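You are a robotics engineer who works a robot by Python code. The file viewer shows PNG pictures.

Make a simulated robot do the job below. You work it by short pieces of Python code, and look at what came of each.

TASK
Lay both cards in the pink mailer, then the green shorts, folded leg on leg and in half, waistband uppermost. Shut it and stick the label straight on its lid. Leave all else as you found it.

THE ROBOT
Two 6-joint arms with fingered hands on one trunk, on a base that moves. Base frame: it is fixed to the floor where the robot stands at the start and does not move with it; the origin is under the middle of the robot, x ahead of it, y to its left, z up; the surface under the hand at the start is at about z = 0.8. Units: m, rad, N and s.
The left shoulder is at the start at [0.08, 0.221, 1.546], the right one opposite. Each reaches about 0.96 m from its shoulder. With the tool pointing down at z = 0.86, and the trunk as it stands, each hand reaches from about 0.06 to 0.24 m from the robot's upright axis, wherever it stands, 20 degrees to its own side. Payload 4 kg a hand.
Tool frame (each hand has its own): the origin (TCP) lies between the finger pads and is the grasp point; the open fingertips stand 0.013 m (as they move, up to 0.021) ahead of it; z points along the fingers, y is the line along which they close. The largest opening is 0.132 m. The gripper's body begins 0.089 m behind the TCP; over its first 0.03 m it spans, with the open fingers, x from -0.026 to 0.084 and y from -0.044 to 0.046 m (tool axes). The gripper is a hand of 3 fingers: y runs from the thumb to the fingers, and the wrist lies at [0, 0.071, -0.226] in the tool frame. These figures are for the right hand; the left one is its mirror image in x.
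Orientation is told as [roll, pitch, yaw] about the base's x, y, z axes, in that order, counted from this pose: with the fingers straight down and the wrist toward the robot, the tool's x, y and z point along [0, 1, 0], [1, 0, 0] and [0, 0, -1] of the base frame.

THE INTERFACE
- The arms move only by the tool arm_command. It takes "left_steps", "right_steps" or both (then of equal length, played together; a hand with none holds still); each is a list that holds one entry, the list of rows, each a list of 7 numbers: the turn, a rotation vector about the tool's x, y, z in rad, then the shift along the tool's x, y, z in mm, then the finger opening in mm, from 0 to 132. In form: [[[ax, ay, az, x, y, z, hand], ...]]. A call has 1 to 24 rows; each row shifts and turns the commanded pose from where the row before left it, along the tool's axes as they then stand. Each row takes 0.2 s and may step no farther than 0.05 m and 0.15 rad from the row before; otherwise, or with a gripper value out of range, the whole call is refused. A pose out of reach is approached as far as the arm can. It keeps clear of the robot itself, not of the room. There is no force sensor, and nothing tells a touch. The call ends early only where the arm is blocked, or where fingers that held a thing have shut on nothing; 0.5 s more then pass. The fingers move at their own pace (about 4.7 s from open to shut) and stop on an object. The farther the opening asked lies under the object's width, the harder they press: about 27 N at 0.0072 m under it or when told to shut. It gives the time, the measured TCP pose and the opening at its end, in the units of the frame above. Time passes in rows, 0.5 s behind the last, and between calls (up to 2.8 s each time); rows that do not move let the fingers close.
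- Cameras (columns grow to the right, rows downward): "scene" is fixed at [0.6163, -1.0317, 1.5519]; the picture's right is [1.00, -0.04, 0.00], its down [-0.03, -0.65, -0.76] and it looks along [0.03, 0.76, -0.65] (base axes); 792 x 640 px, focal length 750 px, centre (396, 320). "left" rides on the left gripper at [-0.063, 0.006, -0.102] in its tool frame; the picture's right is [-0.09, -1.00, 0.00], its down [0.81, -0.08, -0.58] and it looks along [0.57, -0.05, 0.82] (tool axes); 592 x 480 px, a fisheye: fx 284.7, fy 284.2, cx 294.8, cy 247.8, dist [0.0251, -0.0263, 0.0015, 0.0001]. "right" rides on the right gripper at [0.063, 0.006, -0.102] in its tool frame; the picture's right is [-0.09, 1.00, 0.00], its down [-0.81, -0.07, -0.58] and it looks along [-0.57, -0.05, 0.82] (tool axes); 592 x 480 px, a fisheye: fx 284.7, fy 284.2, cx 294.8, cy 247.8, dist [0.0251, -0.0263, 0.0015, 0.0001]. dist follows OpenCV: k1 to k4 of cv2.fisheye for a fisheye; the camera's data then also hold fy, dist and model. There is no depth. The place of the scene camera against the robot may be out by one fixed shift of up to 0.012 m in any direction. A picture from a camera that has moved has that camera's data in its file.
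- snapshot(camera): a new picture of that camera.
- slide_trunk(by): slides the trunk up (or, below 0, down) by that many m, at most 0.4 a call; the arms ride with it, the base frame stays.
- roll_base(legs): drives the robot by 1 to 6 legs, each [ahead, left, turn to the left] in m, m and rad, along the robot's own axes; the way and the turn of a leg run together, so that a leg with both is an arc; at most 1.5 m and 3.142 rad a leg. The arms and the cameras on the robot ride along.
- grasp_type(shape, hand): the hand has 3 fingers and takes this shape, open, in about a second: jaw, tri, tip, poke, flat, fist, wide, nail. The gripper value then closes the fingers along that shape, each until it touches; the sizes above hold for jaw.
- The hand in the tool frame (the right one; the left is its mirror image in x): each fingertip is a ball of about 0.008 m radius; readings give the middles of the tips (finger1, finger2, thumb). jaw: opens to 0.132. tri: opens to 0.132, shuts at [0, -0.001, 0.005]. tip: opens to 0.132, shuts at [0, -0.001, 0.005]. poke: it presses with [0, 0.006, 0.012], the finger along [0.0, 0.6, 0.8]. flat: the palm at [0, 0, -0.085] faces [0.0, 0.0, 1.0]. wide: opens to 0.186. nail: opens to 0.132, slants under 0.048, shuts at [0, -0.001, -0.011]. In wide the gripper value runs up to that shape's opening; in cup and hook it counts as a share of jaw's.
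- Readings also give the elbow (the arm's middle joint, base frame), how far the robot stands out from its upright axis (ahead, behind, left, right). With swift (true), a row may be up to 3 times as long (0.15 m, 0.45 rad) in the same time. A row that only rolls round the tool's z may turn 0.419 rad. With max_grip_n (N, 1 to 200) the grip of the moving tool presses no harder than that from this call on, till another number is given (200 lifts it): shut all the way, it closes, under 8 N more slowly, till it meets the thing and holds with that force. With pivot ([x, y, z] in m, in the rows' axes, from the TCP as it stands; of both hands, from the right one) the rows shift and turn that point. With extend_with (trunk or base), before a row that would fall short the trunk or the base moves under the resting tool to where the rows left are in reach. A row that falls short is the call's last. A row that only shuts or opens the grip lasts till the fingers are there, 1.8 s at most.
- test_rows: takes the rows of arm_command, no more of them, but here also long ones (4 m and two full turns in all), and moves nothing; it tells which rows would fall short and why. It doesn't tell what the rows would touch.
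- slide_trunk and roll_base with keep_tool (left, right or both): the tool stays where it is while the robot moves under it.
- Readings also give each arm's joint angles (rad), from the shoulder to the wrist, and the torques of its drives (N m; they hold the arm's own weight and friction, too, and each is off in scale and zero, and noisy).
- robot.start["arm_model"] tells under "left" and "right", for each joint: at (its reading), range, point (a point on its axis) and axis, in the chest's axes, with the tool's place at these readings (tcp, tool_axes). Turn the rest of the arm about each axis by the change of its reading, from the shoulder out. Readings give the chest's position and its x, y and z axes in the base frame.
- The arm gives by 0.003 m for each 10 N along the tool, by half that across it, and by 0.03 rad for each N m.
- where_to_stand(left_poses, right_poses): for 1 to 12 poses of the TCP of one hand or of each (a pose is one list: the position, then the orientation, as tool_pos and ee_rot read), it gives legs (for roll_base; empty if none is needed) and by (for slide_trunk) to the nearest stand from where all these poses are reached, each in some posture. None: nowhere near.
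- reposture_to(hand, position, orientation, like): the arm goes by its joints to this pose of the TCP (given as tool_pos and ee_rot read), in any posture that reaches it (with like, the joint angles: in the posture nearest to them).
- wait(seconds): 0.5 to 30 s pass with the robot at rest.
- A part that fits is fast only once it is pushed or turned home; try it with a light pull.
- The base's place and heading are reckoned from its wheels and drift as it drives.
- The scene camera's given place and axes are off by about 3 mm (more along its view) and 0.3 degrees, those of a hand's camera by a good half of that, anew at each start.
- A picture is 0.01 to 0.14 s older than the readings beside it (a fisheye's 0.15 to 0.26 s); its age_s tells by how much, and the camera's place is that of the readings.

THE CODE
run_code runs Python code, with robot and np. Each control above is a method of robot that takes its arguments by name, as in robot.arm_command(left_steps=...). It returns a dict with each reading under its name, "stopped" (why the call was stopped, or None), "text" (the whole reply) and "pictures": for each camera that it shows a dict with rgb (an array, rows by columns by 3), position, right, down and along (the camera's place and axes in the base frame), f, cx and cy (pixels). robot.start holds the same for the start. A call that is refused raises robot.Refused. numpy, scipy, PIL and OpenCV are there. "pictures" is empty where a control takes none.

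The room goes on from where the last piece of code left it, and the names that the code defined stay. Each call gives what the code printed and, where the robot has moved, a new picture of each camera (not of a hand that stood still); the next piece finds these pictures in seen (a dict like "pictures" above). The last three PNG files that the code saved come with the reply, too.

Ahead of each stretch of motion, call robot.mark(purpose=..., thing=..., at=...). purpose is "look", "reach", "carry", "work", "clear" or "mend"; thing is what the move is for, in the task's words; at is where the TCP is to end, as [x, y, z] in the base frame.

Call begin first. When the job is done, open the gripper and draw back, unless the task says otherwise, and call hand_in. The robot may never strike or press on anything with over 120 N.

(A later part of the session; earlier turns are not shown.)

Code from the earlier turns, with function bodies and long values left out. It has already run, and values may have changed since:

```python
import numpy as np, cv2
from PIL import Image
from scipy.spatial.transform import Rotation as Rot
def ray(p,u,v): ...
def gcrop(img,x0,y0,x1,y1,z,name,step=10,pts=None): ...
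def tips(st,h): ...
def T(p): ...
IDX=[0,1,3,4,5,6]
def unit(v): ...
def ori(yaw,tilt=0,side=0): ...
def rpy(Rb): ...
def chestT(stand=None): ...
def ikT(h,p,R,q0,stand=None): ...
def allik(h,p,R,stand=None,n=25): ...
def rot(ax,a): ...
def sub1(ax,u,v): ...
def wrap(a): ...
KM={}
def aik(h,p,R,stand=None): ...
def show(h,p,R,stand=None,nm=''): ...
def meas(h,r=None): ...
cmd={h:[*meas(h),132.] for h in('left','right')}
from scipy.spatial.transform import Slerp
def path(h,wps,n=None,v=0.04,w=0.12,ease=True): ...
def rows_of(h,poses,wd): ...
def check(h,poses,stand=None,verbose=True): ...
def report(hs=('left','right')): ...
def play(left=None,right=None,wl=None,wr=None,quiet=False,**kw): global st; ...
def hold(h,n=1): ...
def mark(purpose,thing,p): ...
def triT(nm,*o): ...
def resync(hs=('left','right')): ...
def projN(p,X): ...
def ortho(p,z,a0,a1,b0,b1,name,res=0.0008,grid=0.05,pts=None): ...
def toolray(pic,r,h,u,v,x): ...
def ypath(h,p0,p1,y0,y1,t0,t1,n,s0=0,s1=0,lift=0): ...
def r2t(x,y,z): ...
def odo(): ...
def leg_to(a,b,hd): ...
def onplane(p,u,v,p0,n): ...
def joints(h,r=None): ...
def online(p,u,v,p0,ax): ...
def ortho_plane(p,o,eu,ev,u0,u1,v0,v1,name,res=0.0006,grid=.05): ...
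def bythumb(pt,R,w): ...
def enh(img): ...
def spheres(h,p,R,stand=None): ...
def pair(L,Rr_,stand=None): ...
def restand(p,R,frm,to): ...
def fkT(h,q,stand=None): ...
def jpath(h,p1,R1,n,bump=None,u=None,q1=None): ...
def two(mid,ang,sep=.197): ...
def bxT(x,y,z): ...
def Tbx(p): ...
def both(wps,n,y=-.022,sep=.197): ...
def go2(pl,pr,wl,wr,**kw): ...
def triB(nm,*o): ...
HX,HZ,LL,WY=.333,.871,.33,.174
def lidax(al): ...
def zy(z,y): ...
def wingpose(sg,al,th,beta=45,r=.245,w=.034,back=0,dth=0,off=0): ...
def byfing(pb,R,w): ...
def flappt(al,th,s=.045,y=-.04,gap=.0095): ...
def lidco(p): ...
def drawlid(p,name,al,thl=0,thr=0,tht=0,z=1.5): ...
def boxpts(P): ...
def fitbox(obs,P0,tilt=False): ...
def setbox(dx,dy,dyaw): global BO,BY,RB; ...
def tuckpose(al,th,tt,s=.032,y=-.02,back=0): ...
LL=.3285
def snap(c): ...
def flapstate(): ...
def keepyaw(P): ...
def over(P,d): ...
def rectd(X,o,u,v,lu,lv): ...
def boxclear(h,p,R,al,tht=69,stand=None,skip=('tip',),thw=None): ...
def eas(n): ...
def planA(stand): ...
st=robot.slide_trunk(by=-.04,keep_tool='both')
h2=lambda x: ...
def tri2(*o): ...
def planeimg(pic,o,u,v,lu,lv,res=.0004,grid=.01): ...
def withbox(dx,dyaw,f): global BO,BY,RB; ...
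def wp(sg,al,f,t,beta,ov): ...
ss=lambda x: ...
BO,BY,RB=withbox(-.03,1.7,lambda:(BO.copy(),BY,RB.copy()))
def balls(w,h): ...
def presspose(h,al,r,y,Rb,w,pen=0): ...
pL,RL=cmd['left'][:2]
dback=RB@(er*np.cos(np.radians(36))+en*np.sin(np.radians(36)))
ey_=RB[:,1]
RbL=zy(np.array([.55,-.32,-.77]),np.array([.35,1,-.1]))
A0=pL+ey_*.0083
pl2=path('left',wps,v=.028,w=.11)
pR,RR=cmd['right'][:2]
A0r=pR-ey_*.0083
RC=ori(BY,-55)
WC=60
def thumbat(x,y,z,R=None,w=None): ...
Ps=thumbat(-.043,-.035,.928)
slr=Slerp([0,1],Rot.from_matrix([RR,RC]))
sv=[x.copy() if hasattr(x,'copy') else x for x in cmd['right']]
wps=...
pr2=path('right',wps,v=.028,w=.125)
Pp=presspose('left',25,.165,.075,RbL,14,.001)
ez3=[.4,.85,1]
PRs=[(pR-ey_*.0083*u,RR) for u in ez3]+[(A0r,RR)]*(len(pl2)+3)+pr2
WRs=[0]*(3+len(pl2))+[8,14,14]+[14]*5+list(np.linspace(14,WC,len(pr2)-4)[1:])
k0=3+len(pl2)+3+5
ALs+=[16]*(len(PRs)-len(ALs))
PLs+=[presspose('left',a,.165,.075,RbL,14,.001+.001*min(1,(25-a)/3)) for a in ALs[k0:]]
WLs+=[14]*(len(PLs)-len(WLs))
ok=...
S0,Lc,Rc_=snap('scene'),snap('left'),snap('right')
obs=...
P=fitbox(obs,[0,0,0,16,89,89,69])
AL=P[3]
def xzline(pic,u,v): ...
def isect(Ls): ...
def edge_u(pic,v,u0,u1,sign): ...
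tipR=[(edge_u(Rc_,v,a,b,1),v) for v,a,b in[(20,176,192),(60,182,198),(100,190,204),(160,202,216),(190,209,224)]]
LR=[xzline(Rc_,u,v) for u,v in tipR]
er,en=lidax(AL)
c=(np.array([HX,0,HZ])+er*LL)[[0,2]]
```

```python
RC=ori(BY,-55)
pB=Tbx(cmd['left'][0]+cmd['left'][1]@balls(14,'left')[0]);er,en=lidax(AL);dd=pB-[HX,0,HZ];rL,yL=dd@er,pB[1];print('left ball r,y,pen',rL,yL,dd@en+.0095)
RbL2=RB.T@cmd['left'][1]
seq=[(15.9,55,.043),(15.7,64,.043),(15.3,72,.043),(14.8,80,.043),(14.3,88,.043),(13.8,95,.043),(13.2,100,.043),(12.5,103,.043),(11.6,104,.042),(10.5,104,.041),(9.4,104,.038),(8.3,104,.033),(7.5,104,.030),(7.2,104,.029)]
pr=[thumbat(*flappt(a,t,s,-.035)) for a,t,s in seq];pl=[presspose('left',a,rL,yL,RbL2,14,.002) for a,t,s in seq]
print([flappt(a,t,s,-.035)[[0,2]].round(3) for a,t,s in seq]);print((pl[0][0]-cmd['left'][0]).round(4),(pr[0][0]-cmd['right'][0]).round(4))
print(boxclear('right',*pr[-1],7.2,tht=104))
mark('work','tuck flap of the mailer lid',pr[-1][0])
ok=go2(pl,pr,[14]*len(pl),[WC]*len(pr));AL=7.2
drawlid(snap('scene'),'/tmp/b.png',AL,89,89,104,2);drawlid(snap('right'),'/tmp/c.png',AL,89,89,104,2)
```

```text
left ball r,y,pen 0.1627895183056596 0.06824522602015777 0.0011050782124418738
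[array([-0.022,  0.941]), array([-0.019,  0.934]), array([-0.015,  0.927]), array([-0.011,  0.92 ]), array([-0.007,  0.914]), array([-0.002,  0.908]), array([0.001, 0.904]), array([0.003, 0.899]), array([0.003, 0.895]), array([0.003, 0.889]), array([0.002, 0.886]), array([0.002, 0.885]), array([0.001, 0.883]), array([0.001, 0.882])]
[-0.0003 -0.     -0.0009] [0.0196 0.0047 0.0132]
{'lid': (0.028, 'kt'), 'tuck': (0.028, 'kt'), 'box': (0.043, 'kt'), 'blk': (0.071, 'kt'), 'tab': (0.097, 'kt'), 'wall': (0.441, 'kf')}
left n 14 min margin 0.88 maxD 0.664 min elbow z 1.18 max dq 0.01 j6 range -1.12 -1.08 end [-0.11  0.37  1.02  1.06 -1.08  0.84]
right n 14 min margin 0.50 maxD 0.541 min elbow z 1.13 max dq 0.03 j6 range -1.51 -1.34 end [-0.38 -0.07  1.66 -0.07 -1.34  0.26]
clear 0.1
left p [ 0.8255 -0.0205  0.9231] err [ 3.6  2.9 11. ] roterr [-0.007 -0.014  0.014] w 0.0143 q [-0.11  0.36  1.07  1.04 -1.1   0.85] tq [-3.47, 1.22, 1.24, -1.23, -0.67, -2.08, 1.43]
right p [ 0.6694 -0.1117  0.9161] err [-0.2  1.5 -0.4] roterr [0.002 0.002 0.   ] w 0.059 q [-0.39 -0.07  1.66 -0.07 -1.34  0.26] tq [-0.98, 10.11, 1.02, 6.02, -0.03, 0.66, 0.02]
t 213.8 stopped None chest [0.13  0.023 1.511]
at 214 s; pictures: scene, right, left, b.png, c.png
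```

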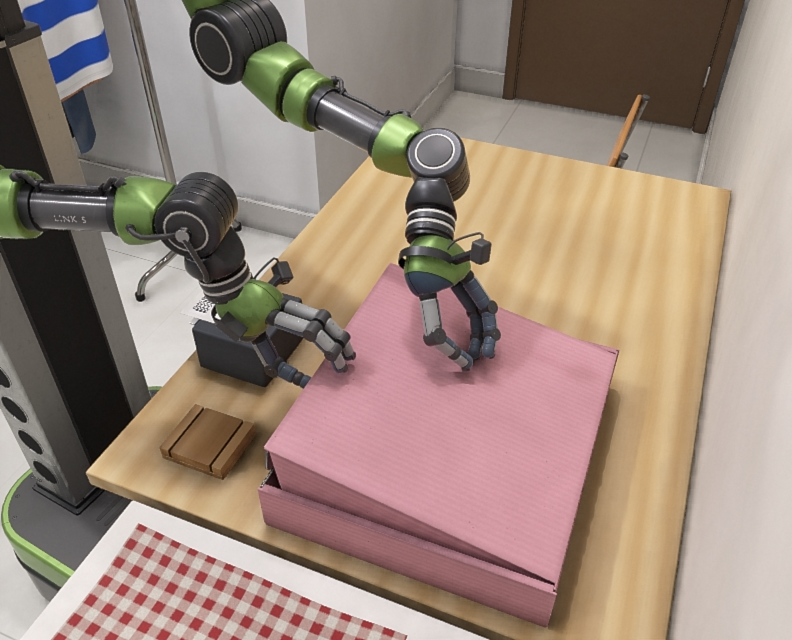

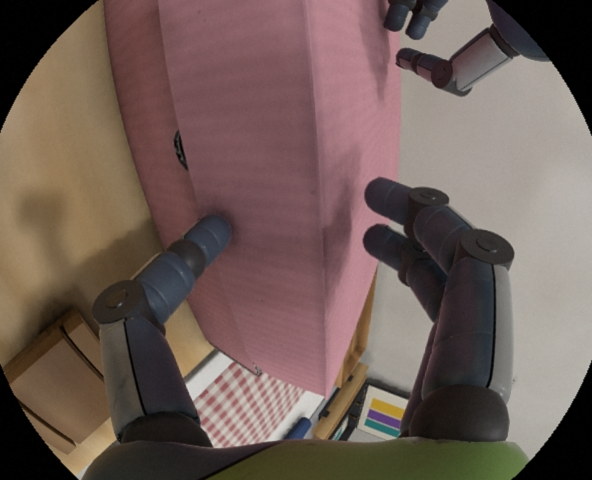

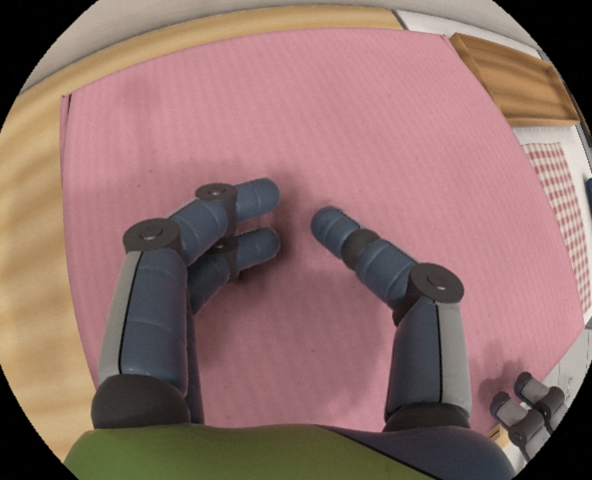

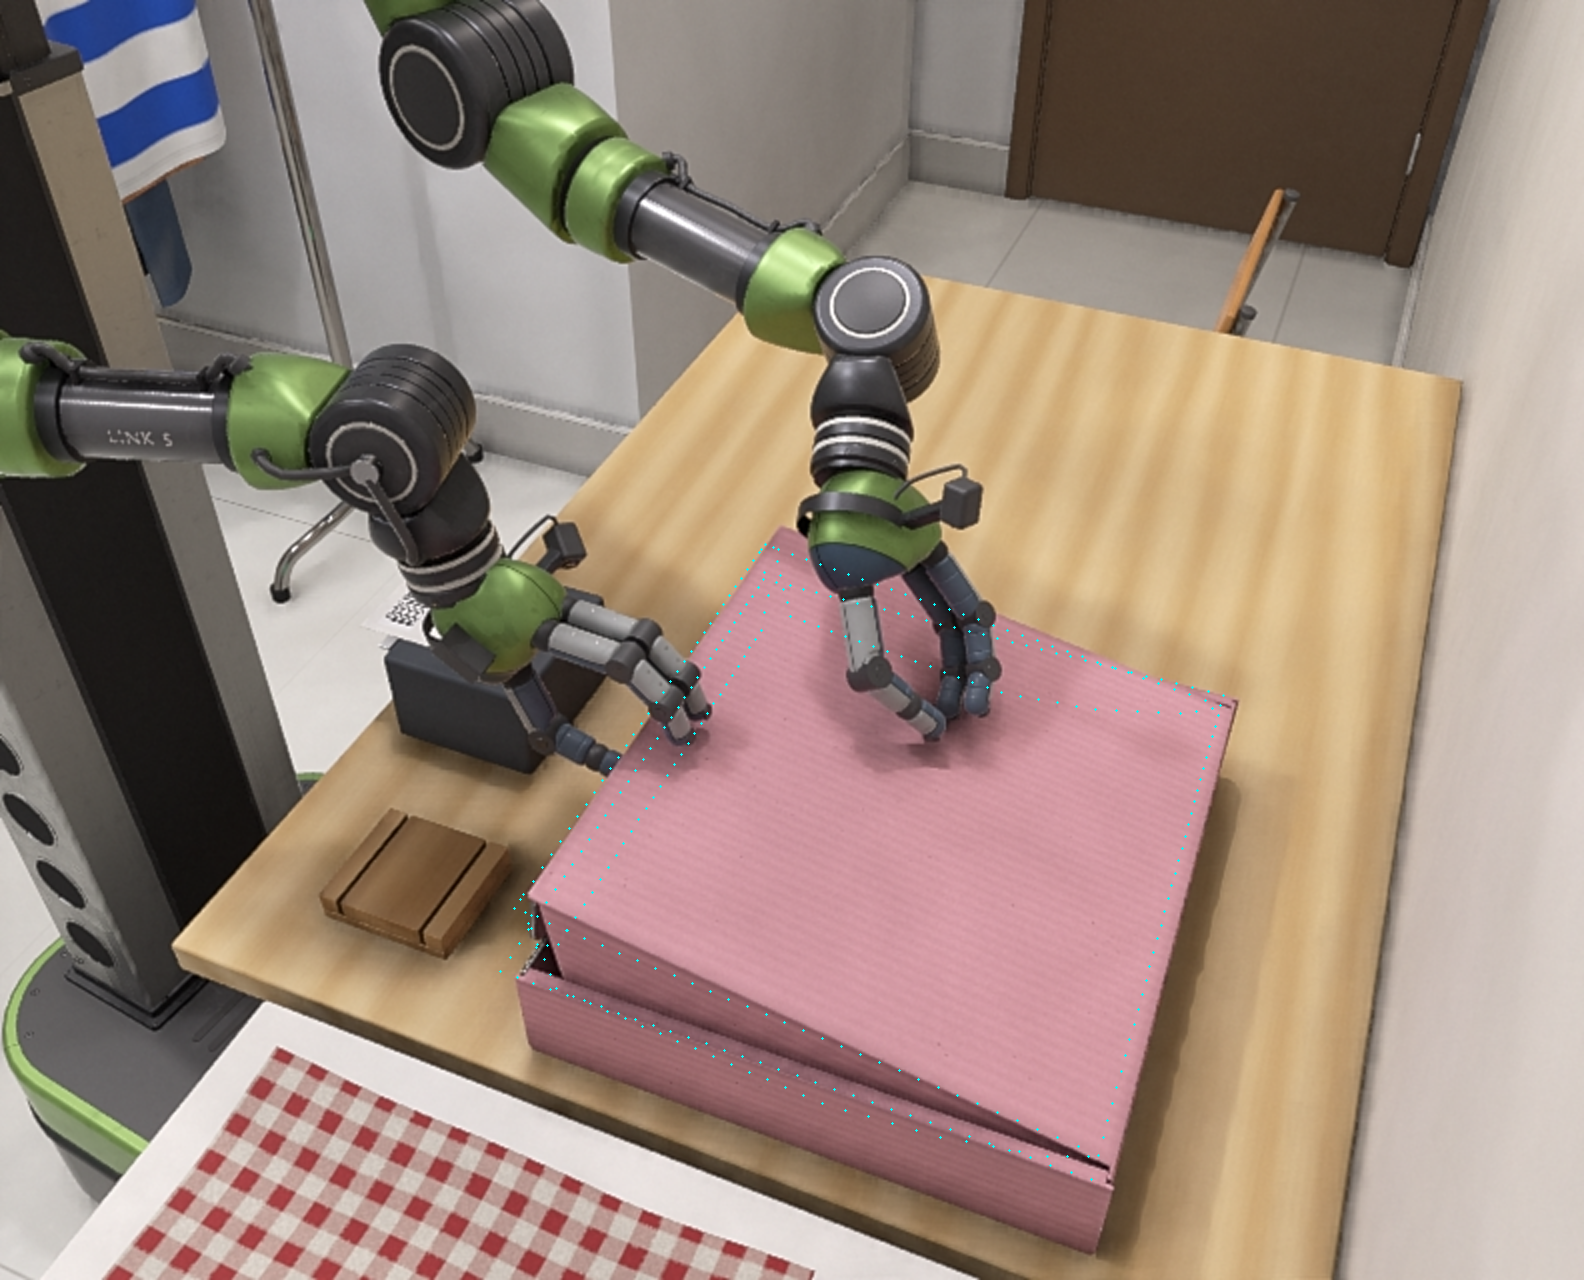

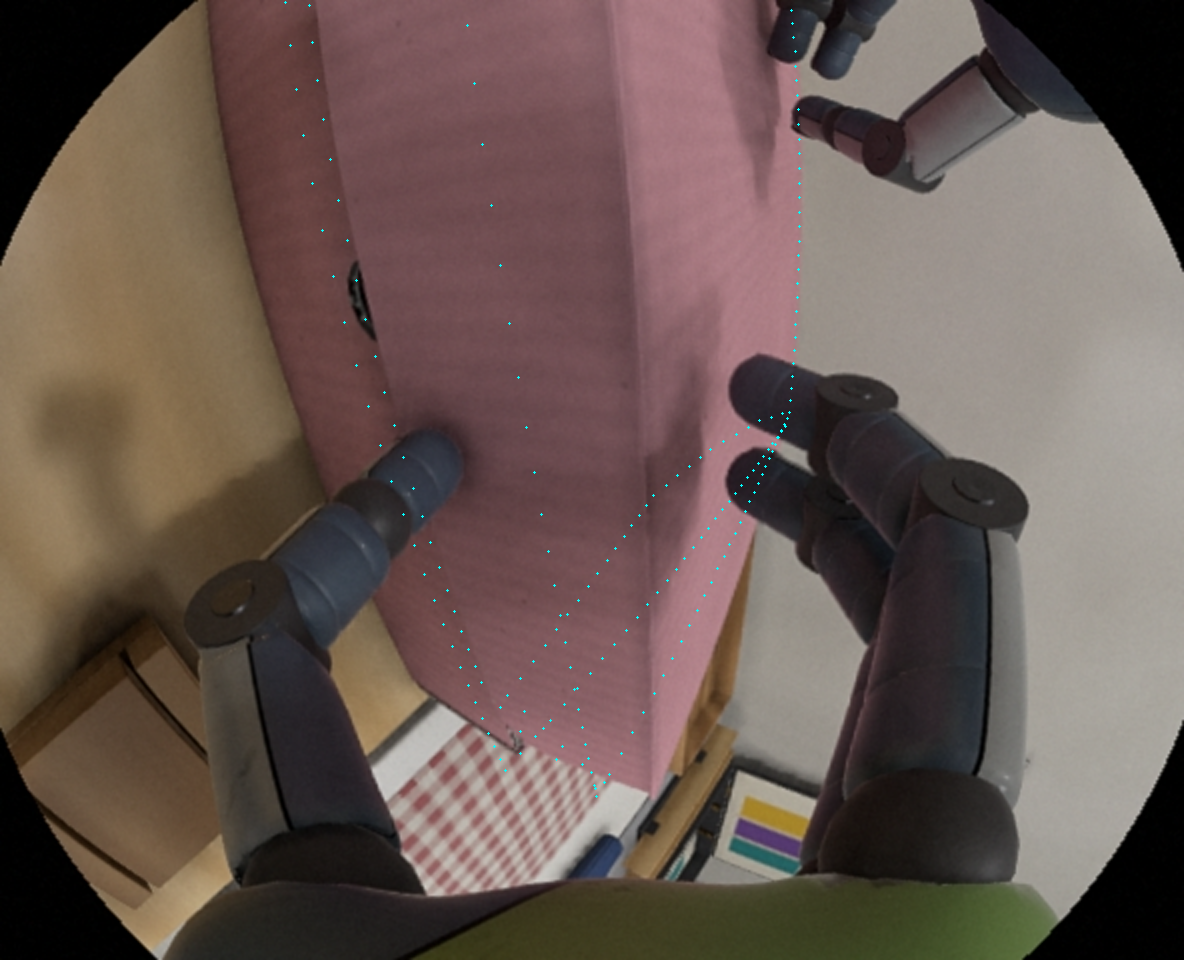

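```python
S0,Lc,Rc_=snap('scene'),snap('left'),snap('right')
obs=[(S0,'CR',h2(531),h2(894)),(S0,'CL',h2(782),h2(528)),(S0,'BR',h2(1113),h2(1186)),(S0,'BL',h2(1238),h2(702)),(S0,'FRb',h2(529),h2(1044)),(S0,'BRb',h2(1095),h2(1254)),(S0,'FR',h2(517),h2(978)),
(Rc_,'FR',h2(517),h2(752)),(Rc_,'CR',h2(653),h2(796)),(Lc,'BL',62,96),(Lc,'BR',447,35)]
P=fitbox(obs,[0,0,0,10,89,89,95]);setbox(*P[:3]);AL=P[3];print(BO,BY,AL)
print('thumb',Tbx(T(tips(st,'right')[2])).round(4),'left balls',[Tbx(T(t)).round(4) for t in tips(st,'left')])
for u,v in[(158,10),(165,60),(174,110),(192,190)]:
    o,d,o3,d3=xzline(Rc_,u,v);print('tip x at z=.869',(o[0]+d[0]*(.869-o[1])/d[1]).round(4))
gcrop(Rc_['rgb'],140,90,300,400,4,'/tmp/a.png',20);gcrop(S0['rgb'],245,430,305,510,12,'/tmp/b.png',10)
```

```text
fit dx,dy,dyaw,al,thl,thr,tht [ 0.0095  0.0009  0.0142 10.2733 89.     89.     95.    ] res mm [0.6 0.1 0.9 2.4 2.5 0.1 1.2 1.3 1.8 1.9 2.4]
[ 0.6586 -0.0774  0.    ] 0.5076690902459029 10.273338846016172
thumb [-0.0083 -0.0341  0.8818] left balls [array([0.185 , 0.0643, 0.9245]), array([0.1664, 0.0692, 0.9109]), array([0.164 , 0.0393, 0.9218])]
tip x at z=.869 -0.0025
tip x at z=.869 -0.0024
tip x at z=.869 -0.0026
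tip x at z=.869 -0.0032
at 214 s; pictures: a.png, b.png
```

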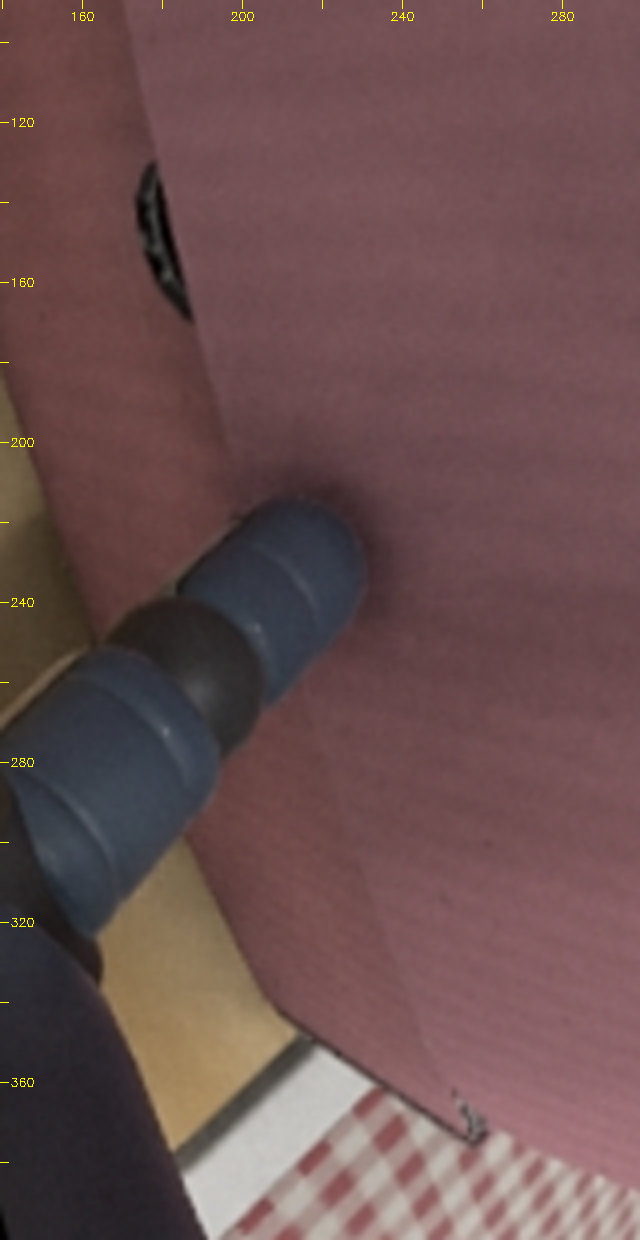

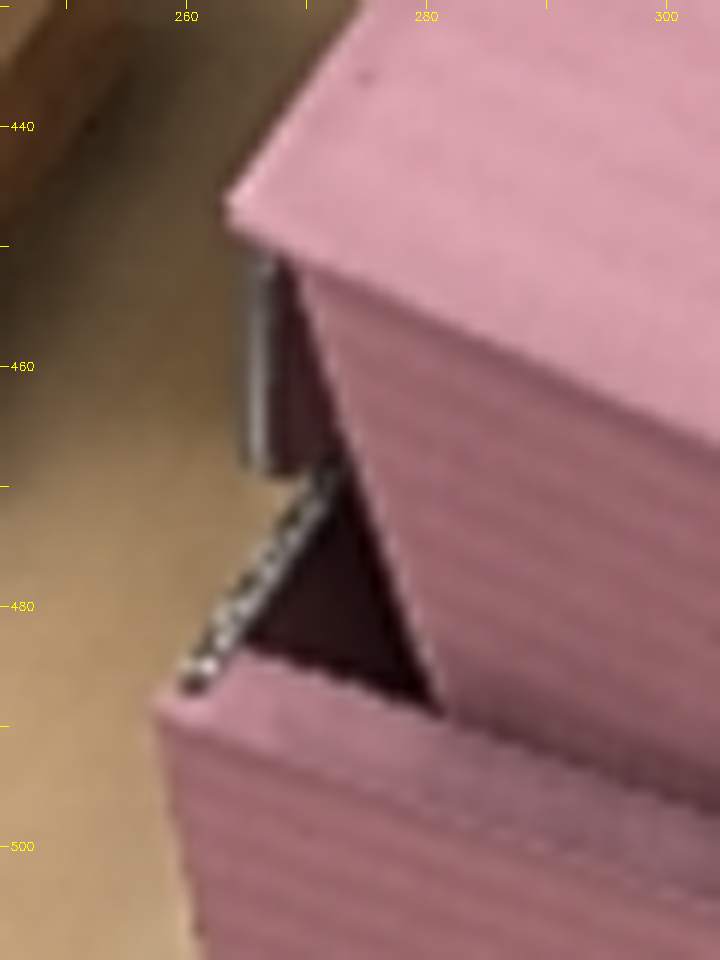

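```python
pL,RL=cmd['left'][:2];pR,RR=cmd['right'][:2];ex_=RB[:,0]
pl=[(pL+np.array([0,0,.0035])*u+ex_*.002*u,RL) for u in(.7,1,1,1,1)]
pr=[(pR+ex_*.011*u+np.array([0,0,.001])*u,RR) for u in(.1,.35,.6,.85,1)]
mark('mend','tuck flap of the mailer lid',pr[-1][0])
play(left=pl,right=pr,wl=14,wr=WC)
gcrop(snap('scene')['rgb'],245,430,305,510,10,'/tmp/b.png',10)
```

```text
left p [ 0.8245 -0.0211  0.9246] err [0.6 2.2 9. ] roterr [-0.005 -0.01   0.012] w 0.013 q [-0.11  0.36  1.07  1.04 -1.1   0.86] tq [-1.18, 5.67, 1.12, 1.3, -0.6, -1.13, 0.99]
right p [ 0.6757 -0.1121  0.9163] err [-4.9  1.  -1.2] roterr [0.016 0.    0.002] w 0.0611 q [-0.38 -0.04  1.64 -0.06 -1.36  0.25] tq [0.94, 14.39, 1.26, 7.09, -0.66, 2.0, 0.13]
t 215.4 stopped None chest [0.129 0.022 1.511]
at 216 s; pictures: scene, right, b.png
```

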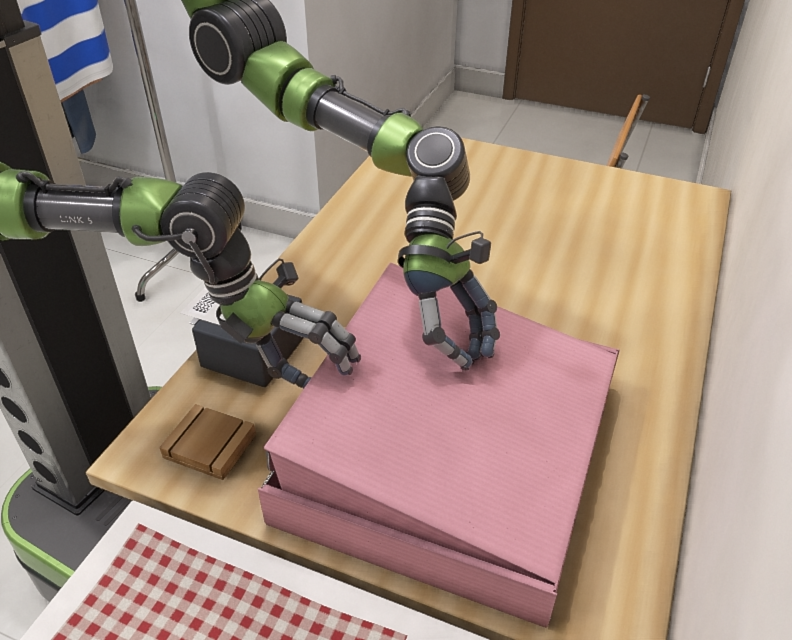

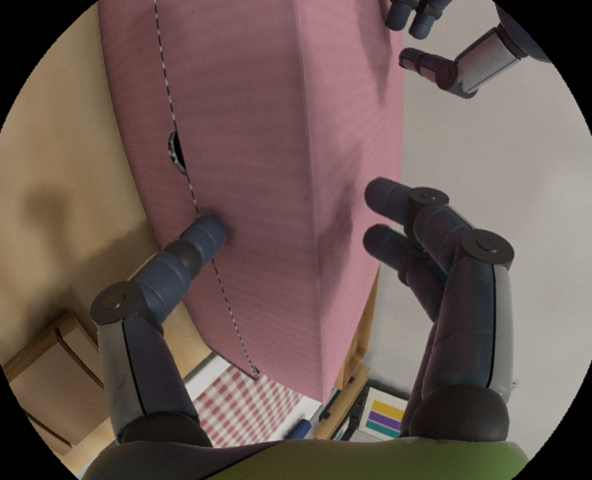

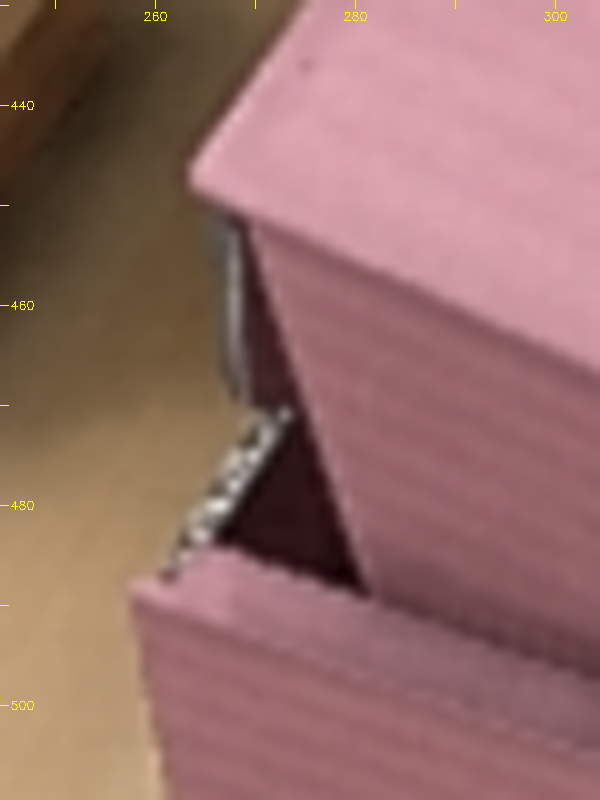

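```python
pL,RL=cmd['left'][:2];pR,RR=cmd['right'][:2]
pl=[(pL+np.array([0,0,.0015])*u,RL) for u in(1,1,1)]
pr=[(pR+ex_*.007*u,RR) for u in(.35,.75,1)]
mark('mend','tuck flap of the mailer lid',pr[-1][0])
play(left=pl,right=pr,wl=14,wr=WC)
gcrop(snap('scene')['rgb'],245,430,305,510,10,'/tmp/b.png',10)
```

```text
left p [ 0.8247 -0.0229  0.9209] err [0.8 0.4 3.8] roterr [-0.    -0.005  0.011] w 0.0133 q [-0.11  0.36  1.06  1.05 -1.1   0.86] tq [0.38, 10.95, 1.15, 5.14, -0.18, -0.55, 0.55]
right p [ 0.6852 -0.1139  0.9146] err [-2.4 -0.8 -2.9] roterr [ 0.009 -0.     0.   ] w 0.0603 q [-0.38 -0.03  1.62 -0.06 -1.34  0.25] tq [-0.66, 15.21, 0.42, 8.91, -0.18, 1.92, -0.03]
t 216.8 stopped None chest [0.132 0.021 1.511]
at 217 s; pictures: scene, right, left, b.png
```

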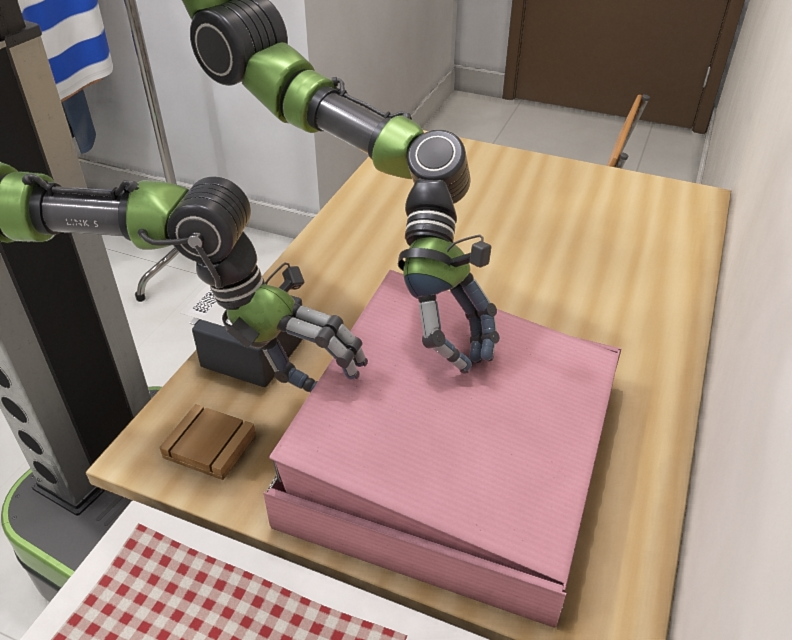

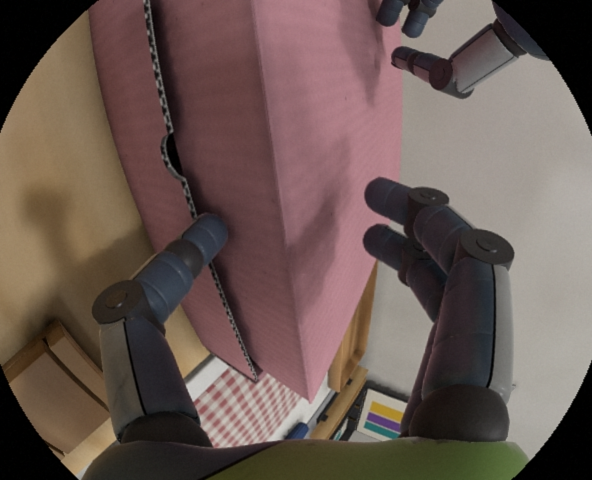

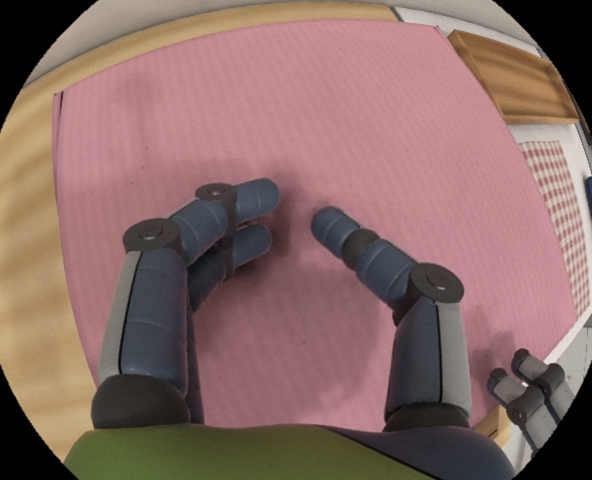

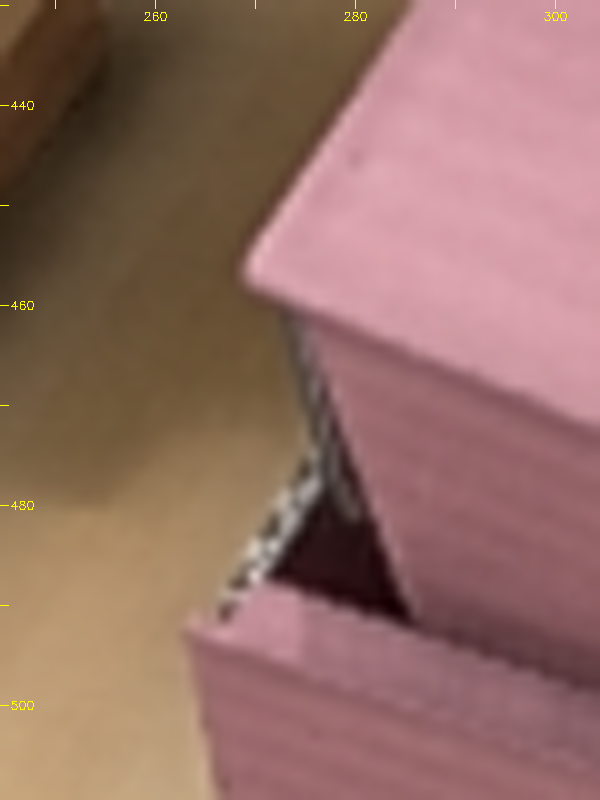

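```python
S0,Lc,Rc_=snap('scene'),snap('left'),snap('right')
obs=[(S0,'CR',269.5,457),(S0,'CL',390,271),(S0,'BR',566,594),(S0,'BL',620.5,350),(S0,'FRb',270,526),(S0,'BRb',557,627),(S0,'FR',263.5,492.5),(Rc_,'FR',256,381),(Rc_,'CR',310,401),(Lc,'BL',53,95),(Lc,'BR',438,27)]
P=fitbox(obs,[0,0,0,9,89,89,95]);setbox(*P[:3]);AL=P[3];print(BO,BY,AL)
pB=Tbx(cmd['left'][0]+cmd['left'][1]@balls(14,'left')[0]);er,en=lidax(AL);dd=pB-[HX,0,HZ];rL,yL,pen0=dd@er,pB[1],dd@en+.0095;print('left ball r,y,pen',rL,yL,pen0)
RbL2=RB.T@cmd['left'][1];U=eas(9)
pl=[presspose('left',AL*(1-u),rL,yL,RbL2,14,pen0+(.009-pen0)*u) for u in U]
pR,RR=cmd['right'][:2]
pr=path('right',[(pR-RB[:,0]*.018,RR),(pR-RB[:,0]*.04+[0,0,.012],RR)],n=9)
print((pl[0][0]-cmd['left'][0]).round(4),boxclear('right',*pr[-1],0,tht=90))
mark('work','mailer lid',pl[-1][0])
play(left=pl,right=pr,wl=14,wr=WC);AL=0
gcrop(snap('scene')['rgb'],240,440,600,640,3,'/tmp/b.png',20)
```

```text
fit dx,dy,dyaw,al,thl,thr,tht [ 0.0056 -0.0031  1.1284  8.4106 89.     89.     95.    ] res mm [2.  0.4 1.9 3.5 2.6 0.6 0.6 1.7 1.9 2.5 2.6]
[ 0.6642 -0.0804  0.    ] 1.636036038644529 8.410613656435409
left ball r,y,pen 0.17521547868600781 0.06725923722286403 0.002205873177061655
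[-0.0003 -0.     -0.0016] {'lid': (0.082, 'kt'), 'tuck': (0.082, 'kt'), 'box': (0.079, 'kt'), 'blk': (0.067, 'kt'), 'tab': (0.11, 'kt'), 'wall': (0.463, 'kf')}
left p [ 0.8225 -0.0206  0.8903] err [1.5 2.8 5.5] roterr [-0.006 -0.005  0.01 ] w 0.0138 q [-0.11  0.39  0.93  1.09 -1.05  0.75] tq [-2.56, 9.29, 1.21, 3.68, 0.02, -0.97, 0.61]
right p [ 0.6482 -0.113   0.9284] err [ 0.6  1.1 -1.1] roterr [-0.     0.002  0.   ] w 0.0588 q [-0.4  -0.13  1.76 -0.07 -1.38  0.27] tq [-0.66, 8.46, 1.09, 6.79, 0.0, 0.31, 0.07]
t 219.3 stopped None chest [0.132 0.022 1.511]
at 219 s; pictures: scene, right, left, b.png
```

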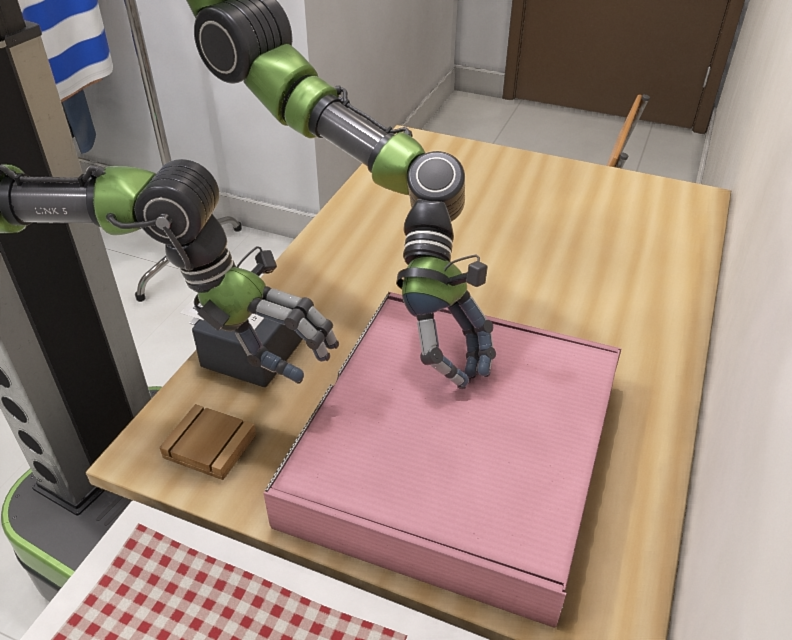

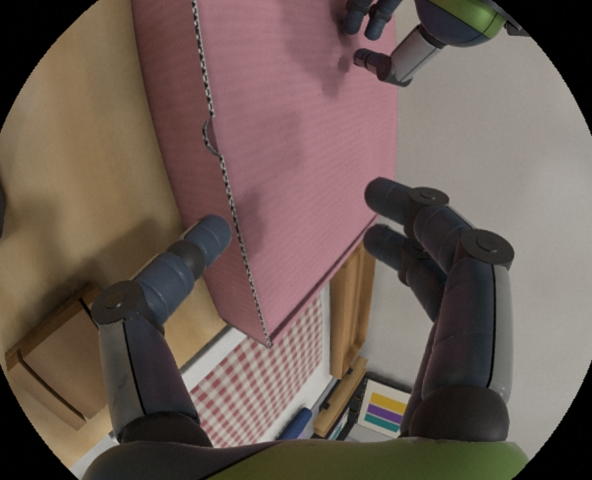

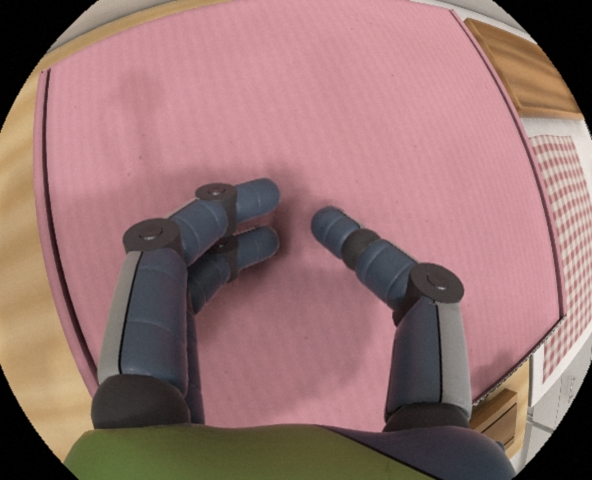

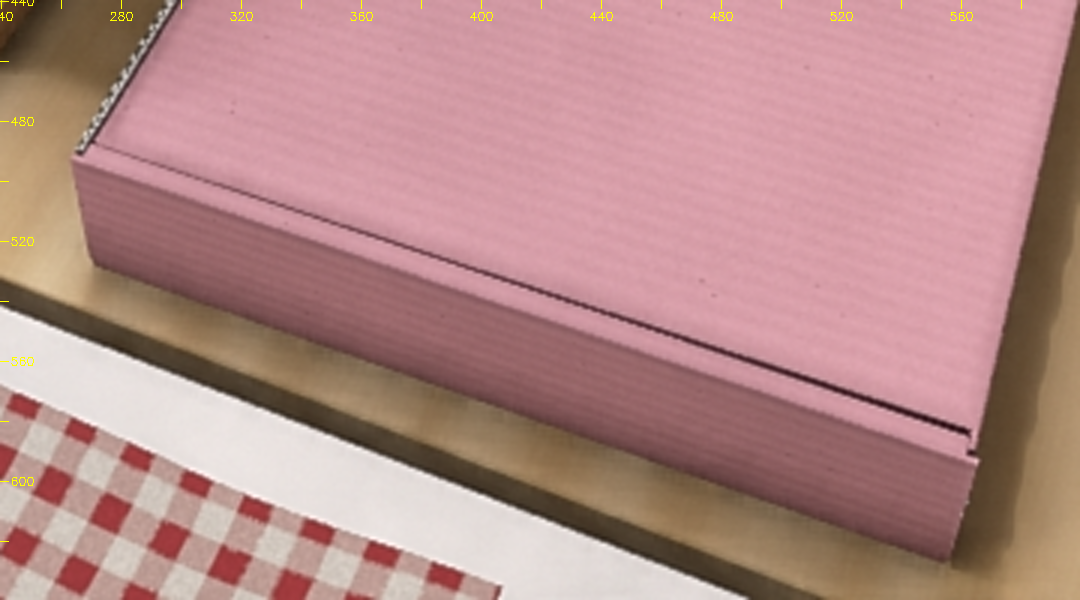

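```python
print(odo(),KM['right']['rg'][IDX].round(2).tolist())
LB=-.005
def rposes(pitch=12):
    return [(np.array([.36,LB,.879]),ori(0,-90+pitch)),(np.array([.41,LB,.869]),ori(0,-90+pitch)),(np.array([.41,LB,.94]),ori(0,-70)),(np.array([.77,-.077,.95]),ori(1.6,-65)),(np.array([.785,-.077,.89]),ori(1.6,-42))]
RLs=[zy(np.array([.45,-.5,-.74]),np.array([1,.9,0.])),zy(np.array([.55,-.45,-.7]),np.array([.8,1,0.]))]
res=[]
for a_ in np.arange(-.08,.15,.03):
  for b_ in np.arange(.02,.34,.04):
    for hd in(-35,-28,-21,-14,-7,0):
      for z in(1.28,1.34,1.40,1.46):
        S_=(a_,b_,hd,z);o=[aik('right',p,R,S_) for p,R in rposes()]
        ol=[aik('left',np.array([.87,-.077,.885]),RLs[1],S_)]
        D=max(x[1] for x in o+ol);m=min(x[0][0][1] for x in o+ol)
        c,Rc=chestT(S_);w=Rc.T@(o[0][3]-c);e=Rc.T@(o[0][2]-c);j6=max(x[0][0][0][5] for x in o)
        if D<.705 and m>.15: res.append((round(a_,2),round(b_,2),hd,z,round(D,3),round(m,2),round(j6,2),w.round(2).tolist(),e.round(2).tolist()))
res.sort(key=lambda r:-np.hypot(*r[7][:2]))
print(len(res))
for r in res[:25]: print(r)
```

```text
(np.float64(0.12902306308567552), np.float64(0.022870268734533777), np.float64(-7.142932306839186)) [[-1.87, 1.87], [-1.15, 2.16], [0.03, 2.57], [-2.86, 2.86], [-2.01, 2.01], [-3.0, 3.0]]
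67
(np.float64(0.13), np.float64(0.3), -35, 1.4, np.float64(0.699), np.float64(0.25), np.float64(-0.88), [0.19, -0.24, -0.4], [-0.14, -0.19, -0.31])
(np.float64(0.13), np.float64(0.26), -28, 1.4, np.float64(0.689), np.float64(0.19), np.float64(-0.74), [0.14, -0.22, -0.4], [-0.18, -0.21, -0.28])
(np.float64(0.13), np.float64(0.26), -35, 1.4, np.float64(0.692), np.float64(0.23), np.float64(-0.77), [0.16, -0.2, -0.4], [-0.16, -0.27, -0.29])
(np.float64(0.1), np.float64(0.22), -28, 1.4, np.float64(0.692), np.float64(0.23), np.float64(-0.68), [0.15, -0.17, -0.4], [-0.12, -0.36, -0.29])
(np.float64(0.13), np.float64(0.22), -28, 1.4, np.float64(0.67), np.float64(0.19), np.float64(-0.63), [0.12, -0.19, -0.4], [-0.13, -0.38, -0.27])
(np.float64(0.13), np.float64(0.22), -28, 1.46, np.float64(0.704), np.float64(0.36), np.float64(-0.5), [0.12, -0.19, -0.46], [-0.11, -0.37, -0.29])
(np.float64(0.13), np.float64(0.22), -21, 1.4, np.float64(0.694), np.float64(0.16), np.float64(-0.64), [0.1, -0.2, -0.4], [-0.12, -0.42, -0.25])
(np.float64(0.13), np.float64(0.22), -35, 1.4, np.float64(0.686), np.float64(0.23), np.float64(-0.68), [0.14, -0.17, -0.4], [-0.12, -0.37, -0.29])
(np.float64(0.1), np.float64(0.18), -28, 1.4, np.float64(0.685), np.float64(0.24), np.float64(-0.81), [0.13, -0.14, -0.4], [-0.04, -0.42, -0.3])
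(np.float64(0.1), np.float64(0.18), -21, 1.4, np.float64(0.699), np.float64(0.2), np.float64(-0.8), [0.11, -0.15, -0.4], [-0.03, -0.44, -0.28])
(np.float64(0.13), np.float64(0.18), -35, 1.4, np.float64(0.683), np.float64(0.23), np.float64(-0.79), [0.12, -0.14, -0.4], [-0.03, -0.43, -0.3])
(np.float64(0.13), np.float64(0.18), -28, 1.4, np.float64(0.658), np.float64(0.2), np.float64(-0.8), [0.1, -0.15, -0.4], [-0.01, -0.46, -0.28])
(np.float64(0.13), np.float64(0.18), -28, 1.46, np.float64(0.688), np.float64(0.38), np.float64(-0.66), [0.1, -0.15, -0.46], [0.0, -0.44, -0.3])
(np.float64(0.13), np.float64(0.18), -21, 1.4, np.float64(0.677), np.float64(0.17), np.float64(-0.82), [0.08, -0.16, -0.4], [0.05, -0.48, -0.27])
(np.float64(0.04), np.float64(0.14), -21, 1.34, np.float64(0.705), np.float64(0.15), np.float64(-1.07), [0.15, -0.09, -0.34], [-0.02, -0.39, -0.32])
(np.float64(0.07), np.float64(0.14), -28, 1.34, np.float64(0.689), np.float64(0.15), np.float64(-1.07), [0.14, -0.09, -0.34], [-0.0, -0.4, -0.32])
(np.float64(0.1), np.float64(0.14), -21, 1.4, np.float64(0.685), np.float64(0.23), np.float64(-0.95), [0.1, -0.12, -0.4], [0.04, -0.44, -0.3])
(np.float64(0.04), np.float64(0.1), -21, 1.34, np.float64(0.693), np.float64(0.2), np.float64(-1.16), [0.14, -0.06, -0.34], [0.02, -0.38, -0.34])
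(np.float64(0.1), np.float64(0.14), -28, 1.4, np.float64(0.684), np.float64(0.26), np.float64(-0.92), [0.11, -0.1, -0.4], [0.02, -0.42, -0.31])
(np.float64(0.13), np.float64(0.14), -21, 1.4, np.float64(0.661), np.float64(0.2), np.float64(-1.01), [0.07, -0.13, -0.4], [0.1, -0.45, -0.3])
(np.float64(0.13), np.float64(0.14), -21, 1.46, np.float64(0.696), np.float64(0.19), np.float64(-0.89), [0.07, -0.13, -0.46], [0.1, -0.43, -0.31])
(np.float64(0.13), np.float64(0.14), -28, 1.4, np.float64(0.657), np.float64(0.23), np.float64(-0.94), [0.08, -0.12, -0.4], [0.06, -0.44, -0.3])
(np.float64(0.13), np.float64(0.14), -28, 1.46, np.float64(0.686), np.float64(0.35), np.float64(-0.81), [0.08, -0.12, -0.46], [0.07, -0.43, -0.32])
(np.float64(0.13), np.float64(0.14), -35, 1.4, np.float64(0.683), np.float64(0.26), np.float64(-0.9), [0.1, -0.1, -0.4], [0.04, -0.43, -0.31])
(np.float64(0.01), np.float64(0.02), -14, 1.28, np.float64(0.702), np.float64(0.16), np.float64(-1.46), [0.14, 0.01, -0.28], [0.05, -0.31, -0.36])
at 219 s; pictures: none, as the robot has not moved
```

```python
a0,b0,h0=odo();z0=T(st['chest position'])[2];fw=np.array([np.cos(np.radians(h0)),np.sin(np.radians(h0)),0])
def rel_test(h,poses,d,z,lat=0):
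    lf=np.array([-fw[1],fw[0],0]);sh=fw*d-lf*lat+[0,0,z0-z]
    ps=[(p+sh,R) for p,R in poses];r=robot.test_rows(**{h+'_steps':[rows_of(h,ps,30)]});return r['text']
for d,z,lat in[(.14,1.42,0),(.17,1.42,0),(.20,1.42,0),(.20,1.38,0),(.23,1.42,0),(.17,1.42,.06)]:
    S_=(a0-fw[0]*d-fw[1]*lat,b0-fw[1]*d+fw[0]*lat,h0,z);ps=rposes(15)[:3]
    print(d,z,lat,[ (aik('right',*P,S_)[0][0][0][IDX].round(2).tolist(),round(aik('right',*P,S_)[1],3)) for P in ps[:2]])
    print('   ',rel_test('right',ps,d,z,lat)[:350])
gcrop(S0['rgb'],170,265,320,395,7,'/tmp/a.png',10)
```

```text
0.14 1.42 0 [([-1.14, -0.43, 1.94, -0.54, -1.21, 1.13], np.float64(0.468)), ([-0.97, -0.35, 1.86, -0.49, -1.12, 0.97], np.float64(0.492))]
    every row is in reach
right fingertips at the last pose, as now bent (base frame): [[0.511, -0.249, 1.063], [0.5, -0.27, 1.064], [0.481, -0.248, 0.993]]
0.17 1.42 0 [([-1.02, -0.39, 1.92, -0.51, -1.16, 1.02], np.float64(0.475)), ([-0.87, -0.3, 1.82, -0.45, -1.09, 0.87], np.float64(0.501))]
    every row is in reach
right fingertips at the last pose, as now bent (base frame): [[0.536, -0.265, 1.063], [0.525, -0.286, 1.064], [0.506, -0.264, 0.993]]
0.2 1.42 0 [([-0.92, -0.35, 1.89, -0.47, -1.13, 0.91], np.float64(0.483)), ([-0.79, -0.25, 1.78, -0.42, -1.07, 0.78], np.float64(0.512))]
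    every row is in reach
right fingertips at the last pose, as now bent (base frame): [[0.562, -0.281, 1.063], [0.551, -0.302, 1.064], [0.532, -0.28, 0.993]]
0.2 1.38 0 [([-0.92, -0.36, 2.01, -0.45, -1.23, 0.85], np.float64(0.45)), ([-0.79, -0.26, 1.9, -0.39, -1.17, 0.73], np.float64(0.479))]
    every row is in reach
right fingertips at the last pose, as now bent (base frame): [[0.561, -0.281, 1.103], [0.551, -0.302, 1.104], [0.531, -0.28, 1.033]]
0.23 1.42 0 [([-0.83, -0.3, 1.85, -0.43, -1.1, 0.81], np.float64(0.494)), ([-0.72, -0.19, 1.73, -0.38, -1.05, 0.71], np.float64(0.525))]
    every row is in reach
right fingertips at the last pose, as now bent (base frame): [[0.587, -0.297, 1.063], [0.576, -0.318, 1.064], [0.557, -0.296, 0.993]]
0.17 1.42 0.06 [([-0.85, -0.52, 2.0, -0.45, -1.04, 0.87], np.float64(0.453)), ([-0.7, -0.41, 1.9, -0.38, -0.99, 0.7], np.float64(0.48))]
    every row is in reach
right fingertips at the last pose, as now bent (base frame): [[0.504, -0.316, 1.063], [0.493, -0.337, 1.064], [0.474, -0.315, 0.993]]
at 219 s; pictures: scene, a.png
```

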